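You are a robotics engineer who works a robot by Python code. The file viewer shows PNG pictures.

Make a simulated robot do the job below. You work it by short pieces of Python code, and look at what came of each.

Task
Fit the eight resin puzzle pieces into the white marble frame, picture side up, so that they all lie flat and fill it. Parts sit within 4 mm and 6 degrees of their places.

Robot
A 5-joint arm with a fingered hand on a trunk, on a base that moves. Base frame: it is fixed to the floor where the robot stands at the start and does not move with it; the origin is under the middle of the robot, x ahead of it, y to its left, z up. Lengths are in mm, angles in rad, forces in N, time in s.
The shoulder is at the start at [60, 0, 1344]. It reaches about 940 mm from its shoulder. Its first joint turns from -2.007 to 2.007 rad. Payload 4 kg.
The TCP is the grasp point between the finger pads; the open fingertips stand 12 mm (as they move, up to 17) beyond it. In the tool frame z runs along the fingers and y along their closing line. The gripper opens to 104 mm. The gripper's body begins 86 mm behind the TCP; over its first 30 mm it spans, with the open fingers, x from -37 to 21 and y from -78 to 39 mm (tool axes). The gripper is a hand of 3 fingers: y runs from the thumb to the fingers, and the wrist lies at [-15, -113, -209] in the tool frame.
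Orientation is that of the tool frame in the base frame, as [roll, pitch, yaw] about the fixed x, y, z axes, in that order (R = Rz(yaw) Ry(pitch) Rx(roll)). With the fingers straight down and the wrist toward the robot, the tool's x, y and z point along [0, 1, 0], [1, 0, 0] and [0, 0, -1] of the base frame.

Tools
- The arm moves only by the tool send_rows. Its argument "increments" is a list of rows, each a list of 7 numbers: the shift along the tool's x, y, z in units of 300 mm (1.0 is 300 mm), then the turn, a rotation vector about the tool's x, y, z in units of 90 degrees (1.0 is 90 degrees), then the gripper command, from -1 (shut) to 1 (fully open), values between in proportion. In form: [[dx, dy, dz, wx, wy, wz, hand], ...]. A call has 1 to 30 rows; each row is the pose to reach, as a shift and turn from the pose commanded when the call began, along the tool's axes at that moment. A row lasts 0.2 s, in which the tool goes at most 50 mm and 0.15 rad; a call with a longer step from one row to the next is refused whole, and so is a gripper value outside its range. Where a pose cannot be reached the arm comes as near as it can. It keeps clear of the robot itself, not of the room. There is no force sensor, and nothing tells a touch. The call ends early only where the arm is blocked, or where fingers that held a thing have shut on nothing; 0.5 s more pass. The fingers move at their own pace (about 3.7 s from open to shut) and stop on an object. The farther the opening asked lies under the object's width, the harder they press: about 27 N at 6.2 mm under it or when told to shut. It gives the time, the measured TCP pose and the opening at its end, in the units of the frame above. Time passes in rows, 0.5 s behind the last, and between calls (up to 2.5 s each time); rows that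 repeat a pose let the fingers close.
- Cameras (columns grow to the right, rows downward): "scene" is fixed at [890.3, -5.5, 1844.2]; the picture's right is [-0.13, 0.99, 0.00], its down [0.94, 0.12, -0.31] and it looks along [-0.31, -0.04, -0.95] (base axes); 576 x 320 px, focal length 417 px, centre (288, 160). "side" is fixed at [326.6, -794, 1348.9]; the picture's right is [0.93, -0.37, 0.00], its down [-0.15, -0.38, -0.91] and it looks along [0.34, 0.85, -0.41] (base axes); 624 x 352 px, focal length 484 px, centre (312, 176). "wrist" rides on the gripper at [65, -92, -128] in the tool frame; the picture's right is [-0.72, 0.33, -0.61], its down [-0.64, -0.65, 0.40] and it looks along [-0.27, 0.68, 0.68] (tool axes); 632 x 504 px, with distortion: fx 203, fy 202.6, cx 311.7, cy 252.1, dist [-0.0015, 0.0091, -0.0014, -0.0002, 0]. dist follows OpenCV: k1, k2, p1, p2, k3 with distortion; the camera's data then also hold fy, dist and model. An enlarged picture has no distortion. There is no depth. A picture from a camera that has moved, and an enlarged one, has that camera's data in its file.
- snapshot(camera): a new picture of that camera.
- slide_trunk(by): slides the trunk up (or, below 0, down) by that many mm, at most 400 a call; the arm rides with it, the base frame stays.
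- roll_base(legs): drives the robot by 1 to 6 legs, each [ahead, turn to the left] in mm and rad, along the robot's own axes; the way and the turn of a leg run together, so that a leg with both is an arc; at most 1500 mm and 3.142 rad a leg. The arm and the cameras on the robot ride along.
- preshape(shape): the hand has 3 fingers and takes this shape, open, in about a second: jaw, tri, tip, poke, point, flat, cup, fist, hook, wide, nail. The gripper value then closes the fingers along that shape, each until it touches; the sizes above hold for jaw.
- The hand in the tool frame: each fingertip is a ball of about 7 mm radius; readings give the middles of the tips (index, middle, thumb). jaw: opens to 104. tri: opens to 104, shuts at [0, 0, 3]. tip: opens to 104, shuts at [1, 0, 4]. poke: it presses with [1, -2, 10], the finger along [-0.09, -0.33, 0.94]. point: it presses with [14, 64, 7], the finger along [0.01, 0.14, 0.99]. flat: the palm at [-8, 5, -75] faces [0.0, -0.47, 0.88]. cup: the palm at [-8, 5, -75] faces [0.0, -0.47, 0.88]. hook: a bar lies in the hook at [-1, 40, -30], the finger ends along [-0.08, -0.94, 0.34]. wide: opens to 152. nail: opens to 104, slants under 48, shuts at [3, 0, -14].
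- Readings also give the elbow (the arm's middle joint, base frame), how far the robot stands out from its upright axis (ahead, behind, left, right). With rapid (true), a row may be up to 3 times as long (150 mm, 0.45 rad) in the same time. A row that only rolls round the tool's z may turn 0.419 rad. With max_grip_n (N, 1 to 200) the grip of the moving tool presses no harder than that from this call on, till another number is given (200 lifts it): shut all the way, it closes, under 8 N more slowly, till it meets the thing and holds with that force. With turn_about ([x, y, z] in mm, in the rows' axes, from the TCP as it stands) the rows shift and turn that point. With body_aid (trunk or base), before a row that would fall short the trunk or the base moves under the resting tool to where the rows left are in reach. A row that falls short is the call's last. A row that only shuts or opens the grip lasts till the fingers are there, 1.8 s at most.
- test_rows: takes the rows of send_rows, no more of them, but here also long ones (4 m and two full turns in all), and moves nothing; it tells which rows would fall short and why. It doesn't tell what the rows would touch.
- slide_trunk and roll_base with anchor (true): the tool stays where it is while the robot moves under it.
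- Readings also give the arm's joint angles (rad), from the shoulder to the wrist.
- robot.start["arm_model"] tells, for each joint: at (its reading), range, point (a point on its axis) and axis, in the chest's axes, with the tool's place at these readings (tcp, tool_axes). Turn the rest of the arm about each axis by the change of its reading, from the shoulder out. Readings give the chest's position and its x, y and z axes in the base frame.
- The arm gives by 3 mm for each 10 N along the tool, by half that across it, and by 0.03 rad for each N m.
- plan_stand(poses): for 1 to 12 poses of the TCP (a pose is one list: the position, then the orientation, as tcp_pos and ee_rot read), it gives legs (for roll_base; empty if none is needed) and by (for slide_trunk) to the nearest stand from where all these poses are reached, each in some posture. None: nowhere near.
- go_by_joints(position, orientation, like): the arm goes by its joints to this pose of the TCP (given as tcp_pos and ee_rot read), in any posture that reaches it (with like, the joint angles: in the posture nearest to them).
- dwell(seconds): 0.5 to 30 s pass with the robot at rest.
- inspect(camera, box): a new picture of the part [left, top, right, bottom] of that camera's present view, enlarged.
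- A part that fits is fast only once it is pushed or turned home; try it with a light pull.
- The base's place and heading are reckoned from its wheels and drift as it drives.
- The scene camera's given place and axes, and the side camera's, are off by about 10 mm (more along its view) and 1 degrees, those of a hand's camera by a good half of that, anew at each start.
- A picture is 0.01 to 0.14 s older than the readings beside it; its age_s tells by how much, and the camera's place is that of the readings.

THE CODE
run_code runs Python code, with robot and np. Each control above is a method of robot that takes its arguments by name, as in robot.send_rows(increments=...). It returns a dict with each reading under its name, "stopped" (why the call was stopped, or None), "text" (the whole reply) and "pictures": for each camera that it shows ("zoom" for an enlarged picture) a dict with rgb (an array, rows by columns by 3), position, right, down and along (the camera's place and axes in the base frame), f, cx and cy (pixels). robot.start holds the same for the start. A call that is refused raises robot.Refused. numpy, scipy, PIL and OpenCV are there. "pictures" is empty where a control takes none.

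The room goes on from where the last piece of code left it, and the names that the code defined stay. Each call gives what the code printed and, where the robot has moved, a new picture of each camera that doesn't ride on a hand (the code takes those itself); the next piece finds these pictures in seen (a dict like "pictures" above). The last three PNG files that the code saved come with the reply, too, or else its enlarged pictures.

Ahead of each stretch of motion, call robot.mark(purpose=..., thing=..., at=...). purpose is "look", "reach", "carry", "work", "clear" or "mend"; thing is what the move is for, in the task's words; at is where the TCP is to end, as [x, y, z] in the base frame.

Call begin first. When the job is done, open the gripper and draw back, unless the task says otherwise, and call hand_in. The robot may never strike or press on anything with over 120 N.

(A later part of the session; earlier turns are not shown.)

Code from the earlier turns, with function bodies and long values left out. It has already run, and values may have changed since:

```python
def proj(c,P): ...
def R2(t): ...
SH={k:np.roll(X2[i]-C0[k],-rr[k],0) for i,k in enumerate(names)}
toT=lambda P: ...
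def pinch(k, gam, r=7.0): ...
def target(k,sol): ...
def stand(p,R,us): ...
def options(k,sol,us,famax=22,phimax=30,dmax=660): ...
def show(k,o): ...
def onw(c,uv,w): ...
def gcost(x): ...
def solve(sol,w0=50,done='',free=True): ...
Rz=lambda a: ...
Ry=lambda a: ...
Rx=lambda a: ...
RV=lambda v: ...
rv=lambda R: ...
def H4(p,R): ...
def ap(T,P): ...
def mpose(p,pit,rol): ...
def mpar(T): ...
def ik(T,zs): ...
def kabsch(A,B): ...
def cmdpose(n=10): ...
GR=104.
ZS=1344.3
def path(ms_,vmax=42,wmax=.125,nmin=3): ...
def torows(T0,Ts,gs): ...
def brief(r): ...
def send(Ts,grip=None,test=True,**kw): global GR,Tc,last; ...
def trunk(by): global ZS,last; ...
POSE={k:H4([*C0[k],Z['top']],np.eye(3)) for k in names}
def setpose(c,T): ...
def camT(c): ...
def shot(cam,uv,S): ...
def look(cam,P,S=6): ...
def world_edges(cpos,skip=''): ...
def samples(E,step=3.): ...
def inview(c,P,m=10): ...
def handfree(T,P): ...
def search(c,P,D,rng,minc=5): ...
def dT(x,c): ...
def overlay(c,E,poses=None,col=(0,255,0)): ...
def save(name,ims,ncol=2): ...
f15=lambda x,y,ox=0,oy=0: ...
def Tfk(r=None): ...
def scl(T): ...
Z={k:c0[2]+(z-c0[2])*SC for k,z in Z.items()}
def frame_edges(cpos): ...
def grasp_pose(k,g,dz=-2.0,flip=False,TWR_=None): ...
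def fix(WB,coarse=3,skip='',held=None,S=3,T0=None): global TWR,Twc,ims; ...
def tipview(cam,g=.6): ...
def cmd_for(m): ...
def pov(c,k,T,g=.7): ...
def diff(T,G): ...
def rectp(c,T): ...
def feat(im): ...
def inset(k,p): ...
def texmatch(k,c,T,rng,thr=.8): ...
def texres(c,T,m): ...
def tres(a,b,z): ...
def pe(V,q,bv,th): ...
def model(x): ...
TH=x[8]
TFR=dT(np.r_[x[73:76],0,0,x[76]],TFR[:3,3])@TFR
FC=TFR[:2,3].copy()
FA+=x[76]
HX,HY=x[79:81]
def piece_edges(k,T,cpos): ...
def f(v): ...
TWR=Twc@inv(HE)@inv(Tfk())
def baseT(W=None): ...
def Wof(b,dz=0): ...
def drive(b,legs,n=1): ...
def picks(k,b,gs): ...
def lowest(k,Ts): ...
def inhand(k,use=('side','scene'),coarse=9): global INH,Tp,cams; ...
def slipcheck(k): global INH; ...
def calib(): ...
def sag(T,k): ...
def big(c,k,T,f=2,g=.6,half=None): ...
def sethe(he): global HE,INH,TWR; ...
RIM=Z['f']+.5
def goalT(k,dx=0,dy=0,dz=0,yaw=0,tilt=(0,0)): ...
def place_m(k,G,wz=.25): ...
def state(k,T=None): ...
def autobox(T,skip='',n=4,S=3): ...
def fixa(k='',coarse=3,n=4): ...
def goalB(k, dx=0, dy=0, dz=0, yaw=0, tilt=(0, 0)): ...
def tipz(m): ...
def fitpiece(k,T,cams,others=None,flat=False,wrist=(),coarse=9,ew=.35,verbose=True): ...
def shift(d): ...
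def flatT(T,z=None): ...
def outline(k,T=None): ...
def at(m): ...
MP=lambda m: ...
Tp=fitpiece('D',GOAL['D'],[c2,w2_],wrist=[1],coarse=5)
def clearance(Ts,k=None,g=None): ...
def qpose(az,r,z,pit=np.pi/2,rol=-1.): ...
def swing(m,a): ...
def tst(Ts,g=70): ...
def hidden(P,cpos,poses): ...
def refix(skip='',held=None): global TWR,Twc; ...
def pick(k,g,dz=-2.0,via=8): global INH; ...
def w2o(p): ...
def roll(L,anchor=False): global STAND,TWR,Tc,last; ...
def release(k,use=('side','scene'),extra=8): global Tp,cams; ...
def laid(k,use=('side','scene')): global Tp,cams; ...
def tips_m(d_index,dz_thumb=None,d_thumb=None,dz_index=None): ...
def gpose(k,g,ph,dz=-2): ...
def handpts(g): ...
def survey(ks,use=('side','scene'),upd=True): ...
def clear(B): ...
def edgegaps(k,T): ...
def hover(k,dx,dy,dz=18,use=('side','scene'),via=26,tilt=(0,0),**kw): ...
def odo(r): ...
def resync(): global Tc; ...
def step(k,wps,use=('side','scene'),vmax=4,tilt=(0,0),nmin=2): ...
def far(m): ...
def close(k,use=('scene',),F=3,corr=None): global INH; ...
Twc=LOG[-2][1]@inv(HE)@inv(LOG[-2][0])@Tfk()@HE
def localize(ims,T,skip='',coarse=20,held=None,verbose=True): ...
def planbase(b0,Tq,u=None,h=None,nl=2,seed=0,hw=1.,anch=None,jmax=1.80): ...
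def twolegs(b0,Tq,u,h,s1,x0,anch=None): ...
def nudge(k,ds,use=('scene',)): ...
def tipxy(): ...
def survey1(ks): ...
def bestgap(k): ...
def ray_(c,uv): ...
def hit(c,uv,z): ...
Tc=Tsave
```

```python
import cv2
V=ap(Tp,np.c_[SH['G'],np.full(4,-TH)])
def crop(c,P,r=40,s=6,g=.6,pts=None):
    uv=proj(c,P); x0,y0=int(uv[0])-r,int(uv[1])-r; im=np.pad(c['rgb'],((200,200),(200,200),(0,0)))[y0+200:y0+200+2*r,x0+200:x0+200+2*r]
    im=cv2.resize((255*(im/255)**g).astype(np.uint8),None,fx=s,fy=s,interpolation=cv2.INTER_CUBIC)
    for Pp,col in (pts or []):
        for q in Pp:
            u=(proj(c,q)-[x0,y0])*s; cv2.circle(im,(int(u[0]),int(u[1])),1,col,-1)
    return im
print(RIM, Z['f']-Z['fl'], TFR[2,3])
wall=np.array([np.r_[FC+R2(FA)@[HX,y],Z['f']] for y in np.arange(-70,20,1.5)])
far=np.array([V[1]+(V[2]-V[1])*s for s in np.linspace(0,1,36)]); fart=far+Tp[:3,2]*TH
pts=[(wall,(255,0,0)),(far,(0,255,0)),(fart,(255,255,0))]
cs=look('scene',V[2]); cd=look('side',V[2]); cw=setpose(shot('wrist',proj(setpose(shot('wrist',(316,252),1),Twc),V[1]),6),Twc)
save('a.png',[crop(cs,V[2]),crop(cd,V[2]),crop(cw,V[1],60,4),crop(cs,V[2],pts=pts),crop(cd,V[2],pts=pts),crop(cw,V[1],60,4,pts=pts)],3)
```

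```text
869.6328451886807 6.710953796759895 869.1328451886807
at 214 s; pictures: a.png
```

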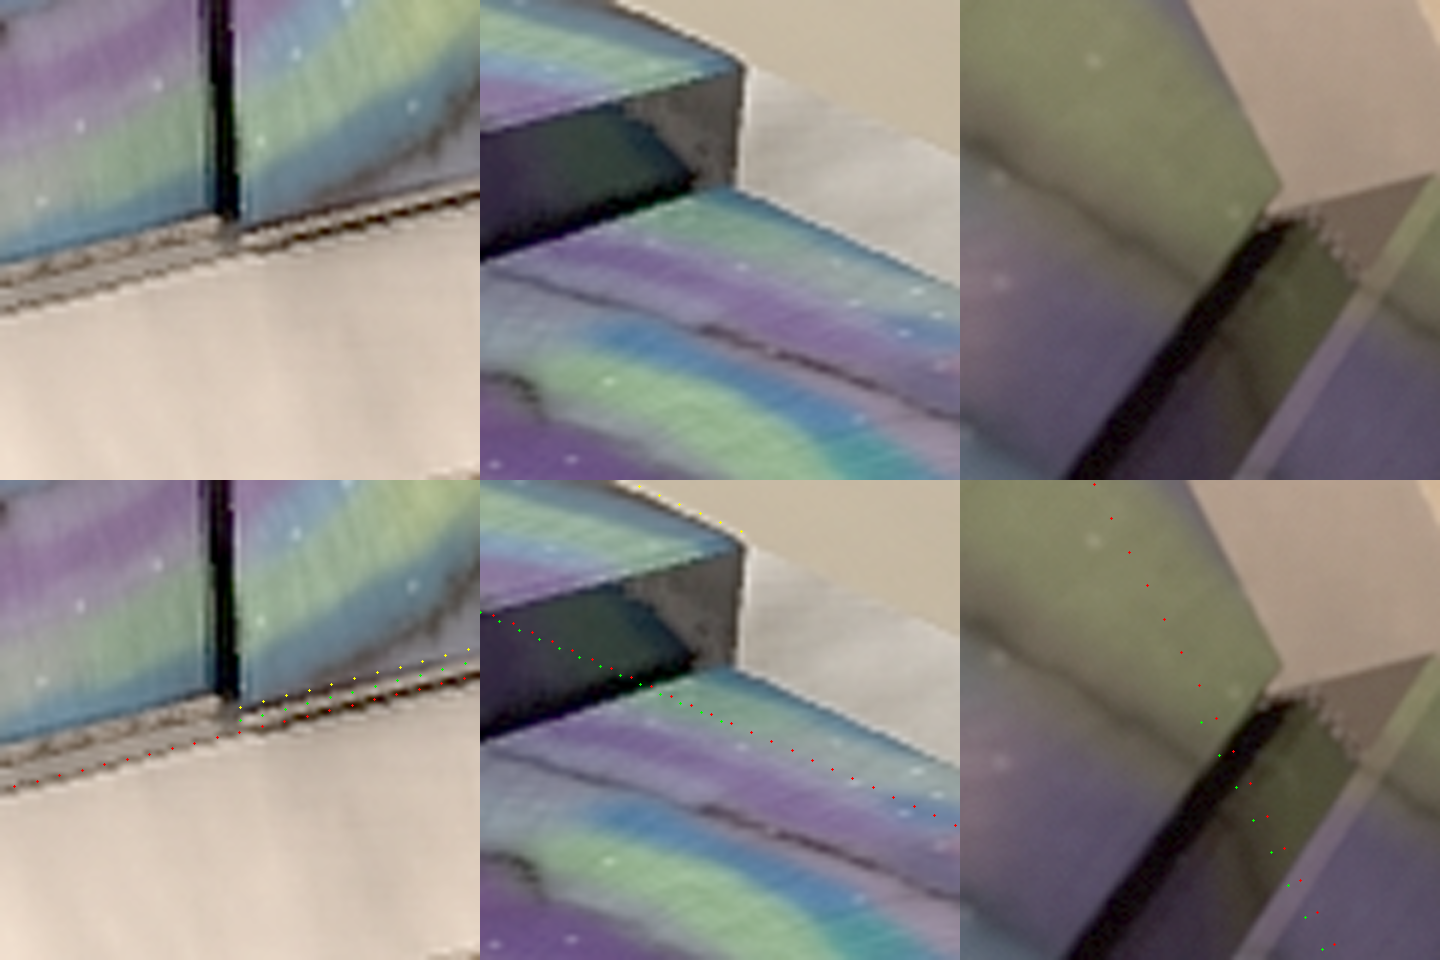

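```python
nudge('G',[[-.7,-.1,1.9],[-.8,-.1,1.0]],use=('side','scene'))
```

```text
{'stopped': None, 't': 214.9, 'tcp_pos': [750.4, -11.7, 885.9], 'gripper_width': 55.5, 'fingertips': [[-0.4, 34.1, 3.1], [-8.7, -4.1, -52.7], [-0.7, -36.3, 2.6]], 'joint angles': [-1.47, 0.764, 0.0, 2.143, 0.0, -0.4, -0.483], 'robot x, y, heading': [250.7, -36.6, -1.286], 'chest position': [249.5, -40.1, 1215.8]}
 fk-cmd [-0.127 -0.053  2.676] [0.002 0.006 0.006]
 loc tex 573 med 0.09 moved [-0.181  0.067  0.161]
 vision-pred [0.856 0.008 0.251] [-0.001 -0.001 -0.   ]
d(frame axes) [-0.865  0.103  8.867] deg [0.101 3.573 0.02 ]
 fit G edges [71, 81, 98] tex [50, 22, 76] med [0.51, 0.26] sd [0.03 0.02 0.02] [0.08 0.06 0.08]
 slip(tool) [0.013 0.296 0.024] [ 0.066 -0.006  0.084]
 tips in piece [[-18.1, -29.3, -2.5], [13.7, 33.5, -1.5]] [-6.283 -6.857]
 now d(frame axes) [-0.58   0.171  8.821] deg [ 0.084  3.61  -0.078]
 corners(BL,TL,TR,BR) [[-1.2, 0.2, 11.4], [-1.4, 0.2, 7.1], [-1.4, 0.2, 7.0], [-1.3, 0.2, 10.3]]
 tips xy [[65.1, -18.0], [-3.5, -33.0]] tip bottoms over floor [ 9.3 13.6]
{'L:A': [0.5, 0.8], 'T:wall': [2.5, 2.0], 'R:B': [1.6, 2.0], 'B:C': [1.5, 1.6]}
at 215 s; pictures: scene, side, a.png
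```

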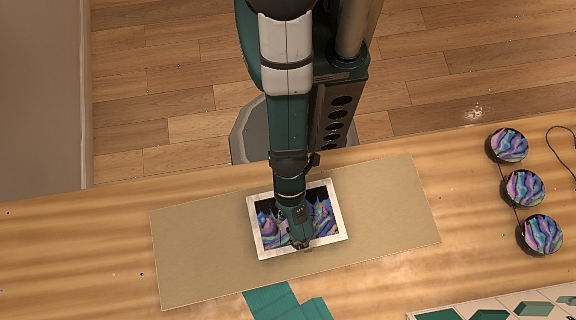

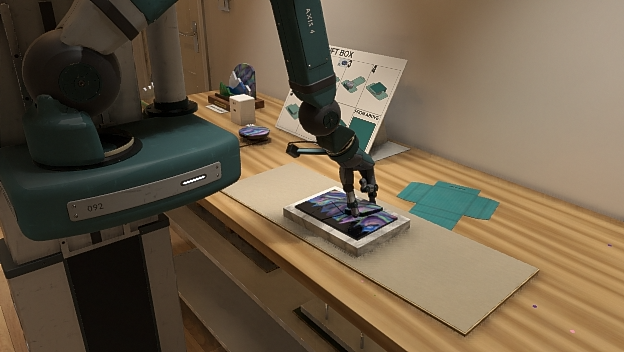

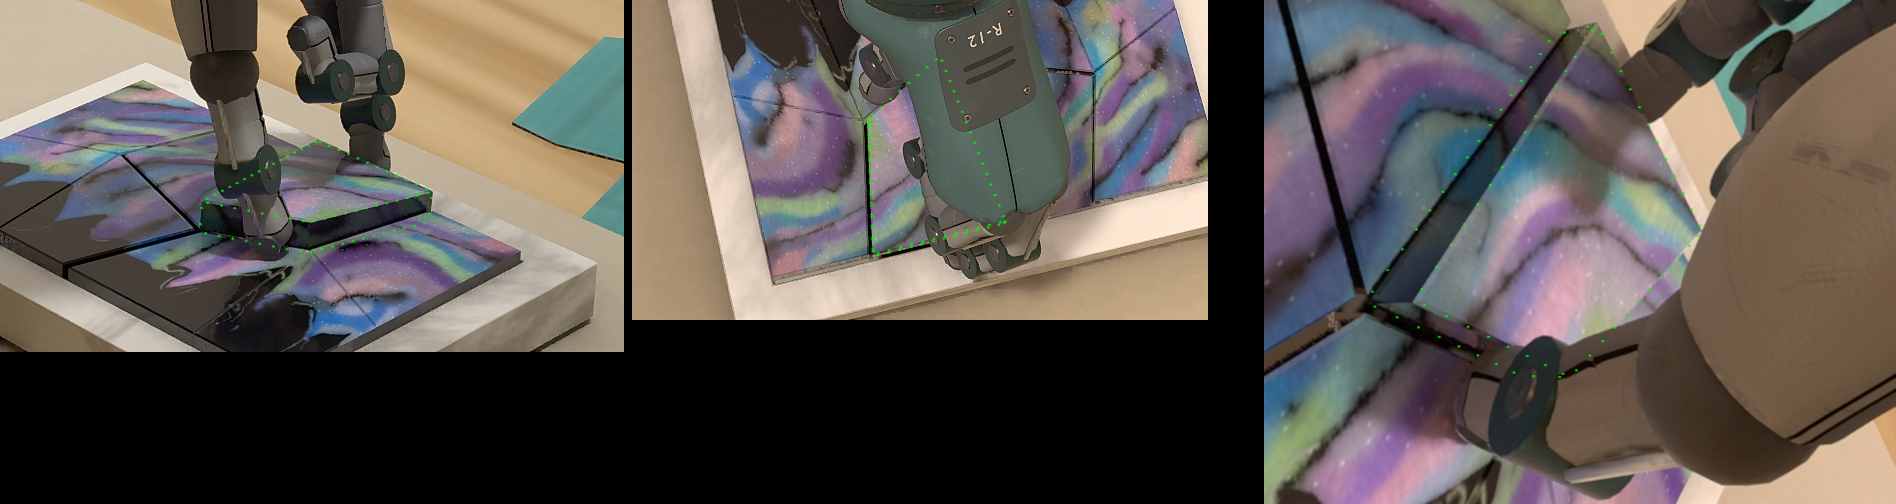

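```python
o=release('G'); print(edgegaps('G',Tp)); save('a.png',o,3)
```

```text
{'stopped': None, 't': 216.3, 'tcp_pos': [750.0, -12.2, 885.7], 'gripper_width': 64.6, 'fingertips': [[0.2, 39.4, 3.1], [-8.7, -4.1, -52.7], [-1.2, -41.3, 2.4]], 'joint angles': [-1.47, 0.764, 0.0, 2.145, 0.0, -0.403, -0.483], 'robot x, y, heading': [250.7, -36.6, -1.286], 'chest position': [249.5, -40.4, 1215.8]}
 fk-cmd [-0.174 -0.511  2.548] [0.001 0.005 0.006]
 loc tex 551 med 0.09 moved [-0.194  0.066  0.182]
 vision-pred [-0.116 -0.621  0.057] [ 0.002 -0.003 -0.001]
 fit G edges [56, 57, 88] tex [63, 24, 86] med [0.53, 0.33] sd [0.03 0.02 0.02] [0.07 0.07 0.08]
 now d(frame axes) [-2.804  0.556  0.373] deg [-0.197  0.066 -0.341]
 corners(BL,TL,TR,BR) [[-2.7, 0.8, 0.4], [-2.7, 0.3, 0.3], [-3.0, 0.3, 0.4], [-2.9, 0.7, 0.5]]
 tips xy [[69.4, -16.8], [-9.1, -34.9]] tip bottoms over floor [ 8.9 14.1]
 tip gaps [5.547 2.938]
{'L:A': [-0.2, 0.5], 'T:wall': [3.8, 3.5], 'R:B': [1.5, 2.1], 'B:C': [0.3, 0.6]}
at 216 s; pictures: scene, side, a.png
```

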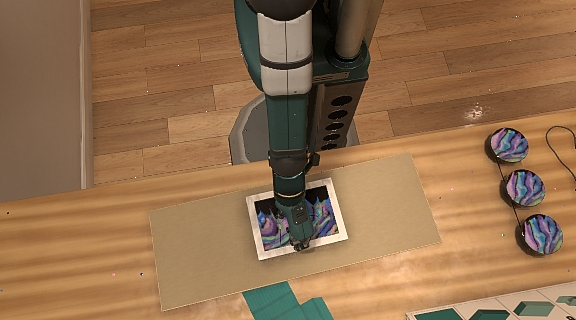

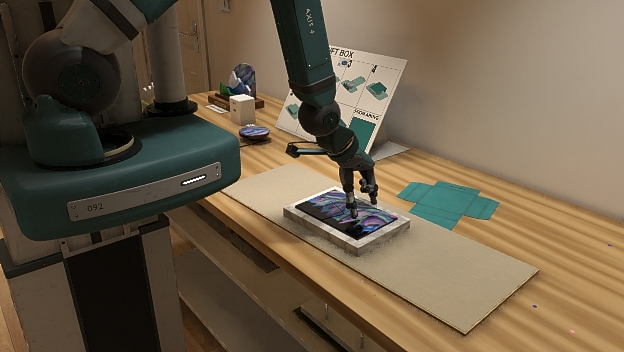

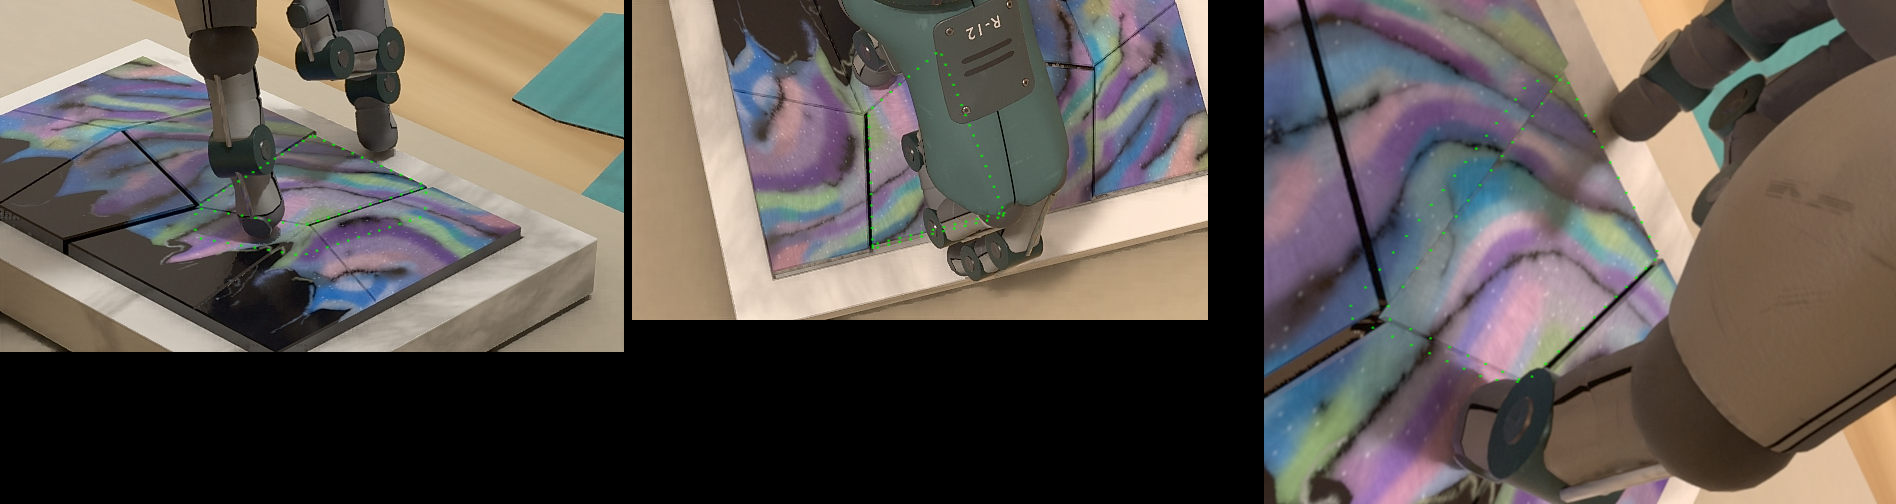

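```python
POSE['G']=flatT(POSE['G'])
o=survey('GCABE',upd=False); save('a.png',o,2)
V=ap(POSE['G'],np.c_[SH['G'],np.zeros(4)]); cs=look('scene',V[2]); far=np.array([V[1]+(V[2]-V[1])*s for s in np.linspace(0,1,36)])
save('b.png',[crop(cs,V[2]),crop(cs,V[2],pts=[(wall,(255,0,0)),(far,(0,255,0))]),tipview('side')],3)
print((POSE['G'][:2,3]-FC)@R2(FA),tipxy())
```

```text
G d(frame axes) [-2.6    0.515  0.365] deg [-0.173  0.25  -0.309]
C d(frame axes) [-1.818 -2.508  1.541] deg [-0.04   0.375 -0.146]
A d(frame axes) [0.493 0.196 0.209] deg [-0.058  0.217  0.034]
B d(frame axes) [-1.592 -0.243  0.486] deg [-0.133  0.261  0.061]
E d(frame axes) [-0.587 -0.256  0.701] deg [-0.102  0.247 -0.029]
[ 28.965 -22.05 ] [[ 69.361 -16.798]
 [ -9.059 -34.874]]
at 216 s; pictures: a.png, b.png
```

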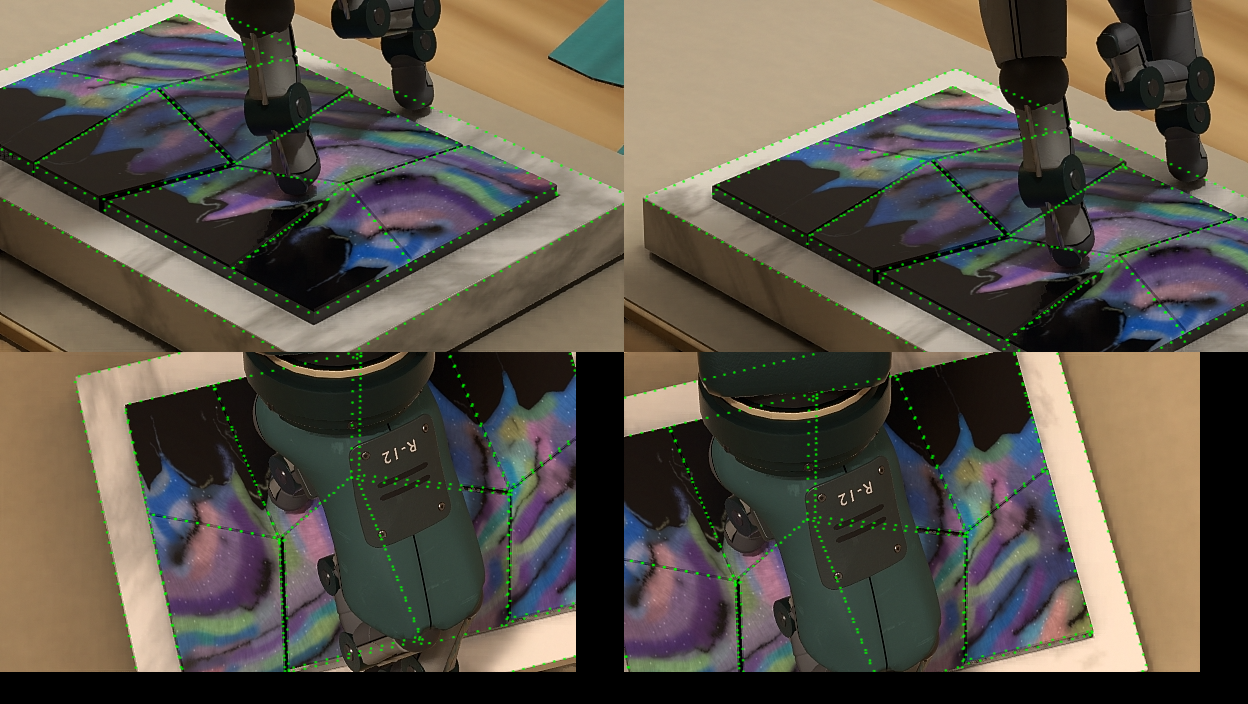

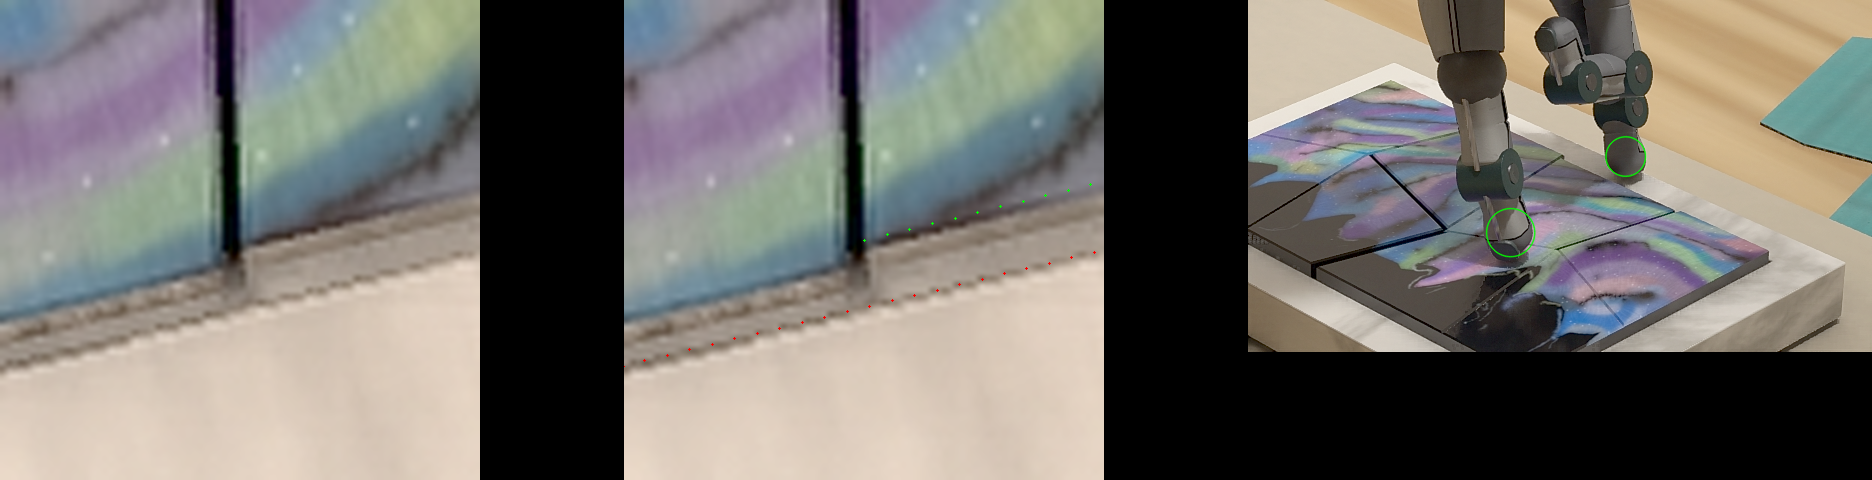

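```python
m0=mpar(Tc)[0]; me=swing(m0,-.5)+[0,0,130,0,0]
Ts=path([m0+[0,0,30,0,0],m0+[0,0,120,0,0],me]); clearance(Ts,g=104); print(len(Ts),ik(Ts[-1],ZS).round(2),toT(ap(TWR,me[:3])[:2]))
robot.mark(purpose='clear',thing='resin puzzle piece',at=at(me))
send(Ts,grip=[GR]*2+[104]*(len(Ts)-2))
o=survey('DFCEHAGB'); save('a.png',o,2)
save('b.png',[look('side',TFR[:3,3],4.5)['rgb'],look('scene',TFR[:3,3],3.5)['rgb']],2)
for k in 'DFCEHAGB': print(k,edgegaps(k,POSE[k]))
```

```text
lowest over laid pieces [6, 36, 77, 98, 107, 113, 117, 120, 121, 121]
10 [ -0.97   0.41   2.2   -0.11  -0.49 380.29] [ -52.027 -249.588]
{'stopped': None, 't': 218.9, 'tcp_pos': [730.7, -253.9, 1014.2], 'gripper_width': 99.3, 'fingertips': [[0.3, 59.2, 1.2], [-8.9, -3.9, -48.6], [0.2, -59.6, 2.2]], 'joint angles': [-0.969, 0.401, 0.0, 2.208, 0.0, -0.105, -0.487], 'robot x, y, heading': [250.7, -36.6, -1.286], 'chest position': [249.9, -40.2, 1215.8]}
 fk-cmd [-0.035 -0.972  1.377] [-0.     0.002  0.004]
D d(frame axes) [-0.706 -0.077 -0.008] deg [ 0.033 -0.01  -0.204]
F d(frame axes) [-0.391  0.606 -0.018] deg [-0.049 -0.025 -0.326]
C d(frame axes) [-0.822 -1.426 -0.02 ] deg [ 0.076 -0.04  -0.202]
E d(frame axes) [-0.758 -0.349 -0.003] deg [ 0.069  0.017 -0.022]
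H d(frame axes) [-1.296  0.278 -0.008] deg [0.025 0.041 0.052]
A d(frame axes) [ 0.286  0.022 -0.006] deg [ 0.024 -0.008 -0.067]
G d(frame axes) [-2.775  0.426 -0.002] deg [-0.011  0.015 -0.269]
B d(frame axes) [-1.771 -0.338 -0.009] deg [0.007 0.019 0.064]
D {'L:wall': [0.7, 0.8], 'T:H': [0.9, 1.2], 'R:F': [0.7, 0.4], 'B:wall': [0.2, 0.3]}
F {'L:D': [0.4, 0.7], 'T:A': [1.7, 2.0], 'R:C': [3.2, 3.2], 'B:wall': [0.3, 0.4]}
C {'L:F': [3.2, 3.2], 'T:G': [0.5, 0.3], 'R:E': [-0.0, 0.3], 'B:wall': [-0.1, 0.1]}
E {'L:C': [0.3, -0.0], 'T:B': [0.2, 0.1], 'R:wall': [0.5, 0.5], 'B:wall': [-0.1, -0.0]}
H {'L:wall': [0.8, 0.5], 'T:wall': [2.1, 2.5], 'R:A': [1.2, 0.9], 'B:D': [1.2, 0.9]}
A {'L:H': [0.9, 1.2], 'T:wall': [0.4, 0.4], 'R:G': [0.6, 0.2], 'B:F': [2.0, 1.7]}
G {'L:A': [0.1, 0.5], 'T:wall': [3.8, 3.4], 'R:B': [1.4, 2.0], 'B:C': [0.3, 0.6]}
B {'L:G': [2.0, 1.4], 'T:wall': [2.5, 2.5], 'R:wall': [0.4, 0.4], 'B:E': [0.1, 0.2]}
at 219 s; pictures: scene, side, a.png, b.png
```

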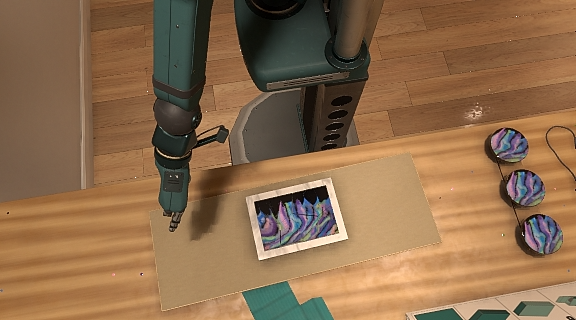

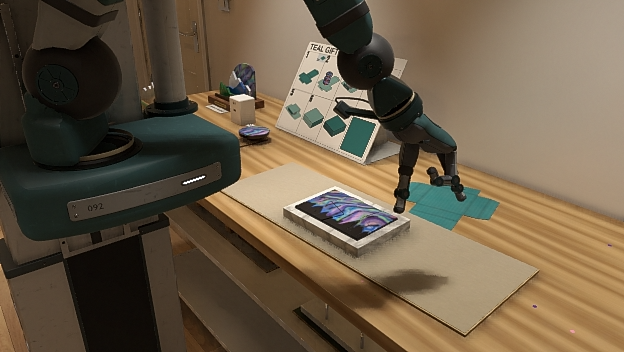

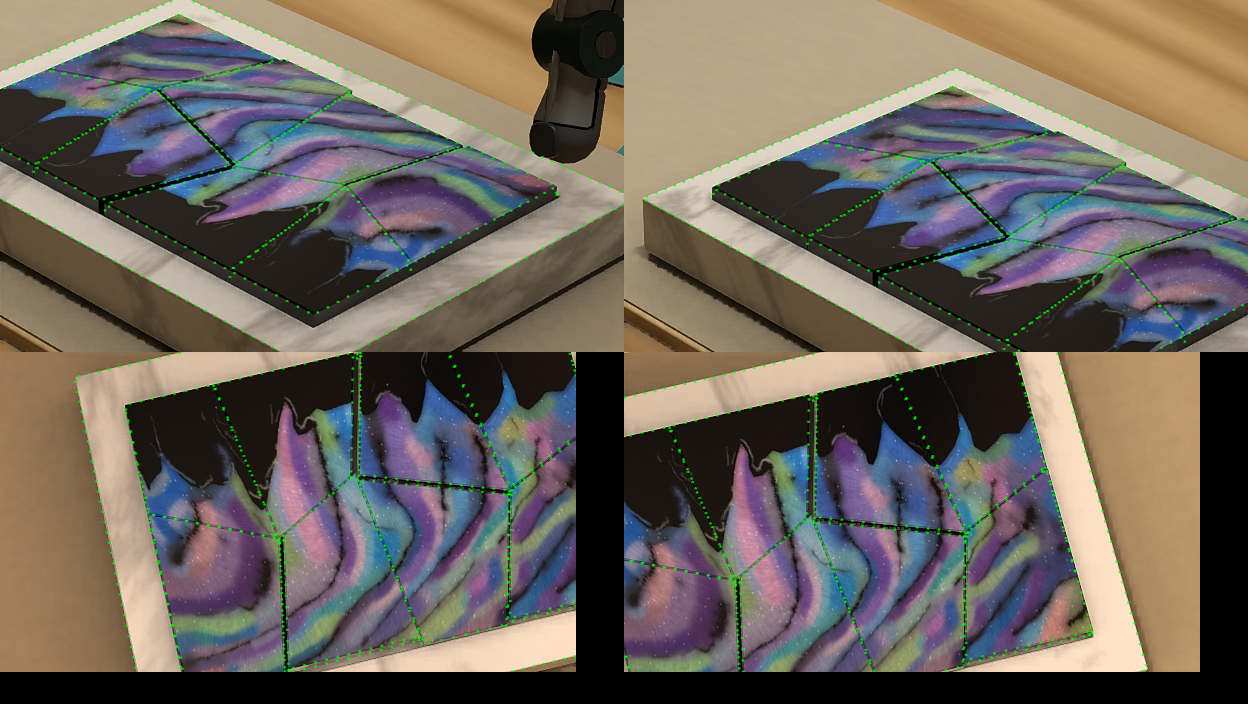

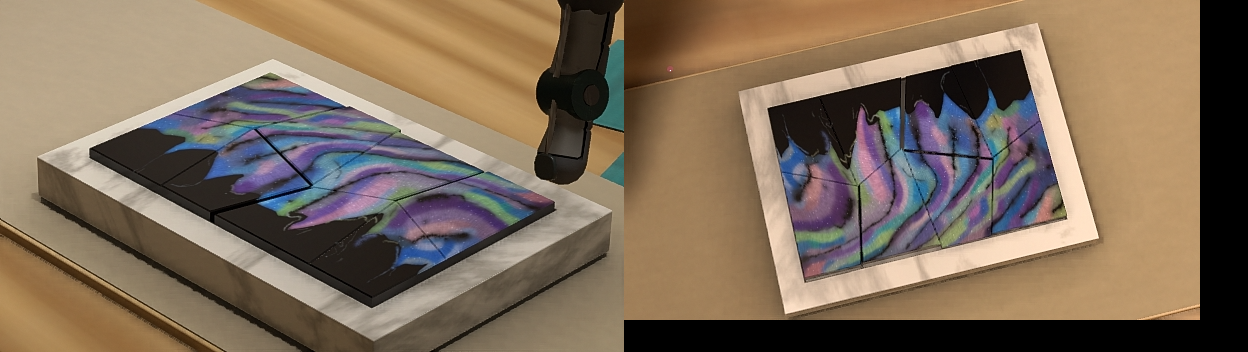

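```python
P0=robot.start['pictures']; save('a.png',[P0['scene']['rgb'],seen['scene']['rgb'],P0['side']['rgb'],seen['side']['rgb']],2)
```

```text
at 219 s; pictures: a.png
```

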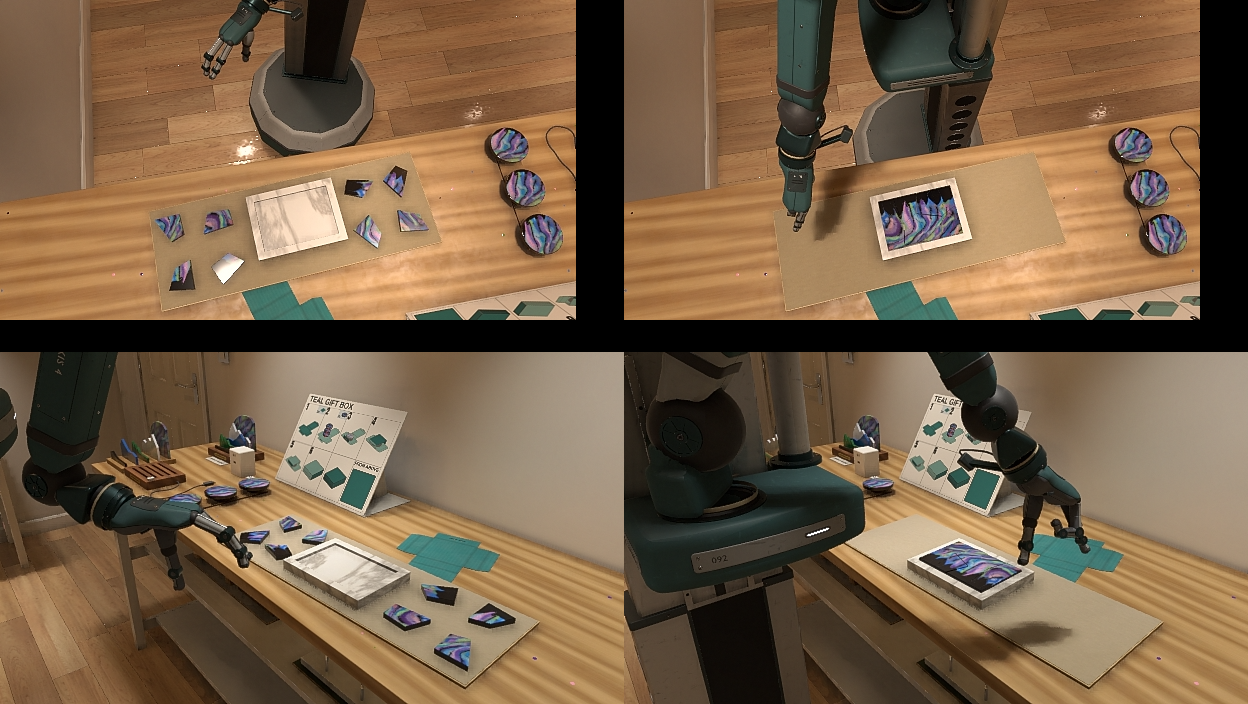

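Request:
hand_in()

```text
Handed in.
```

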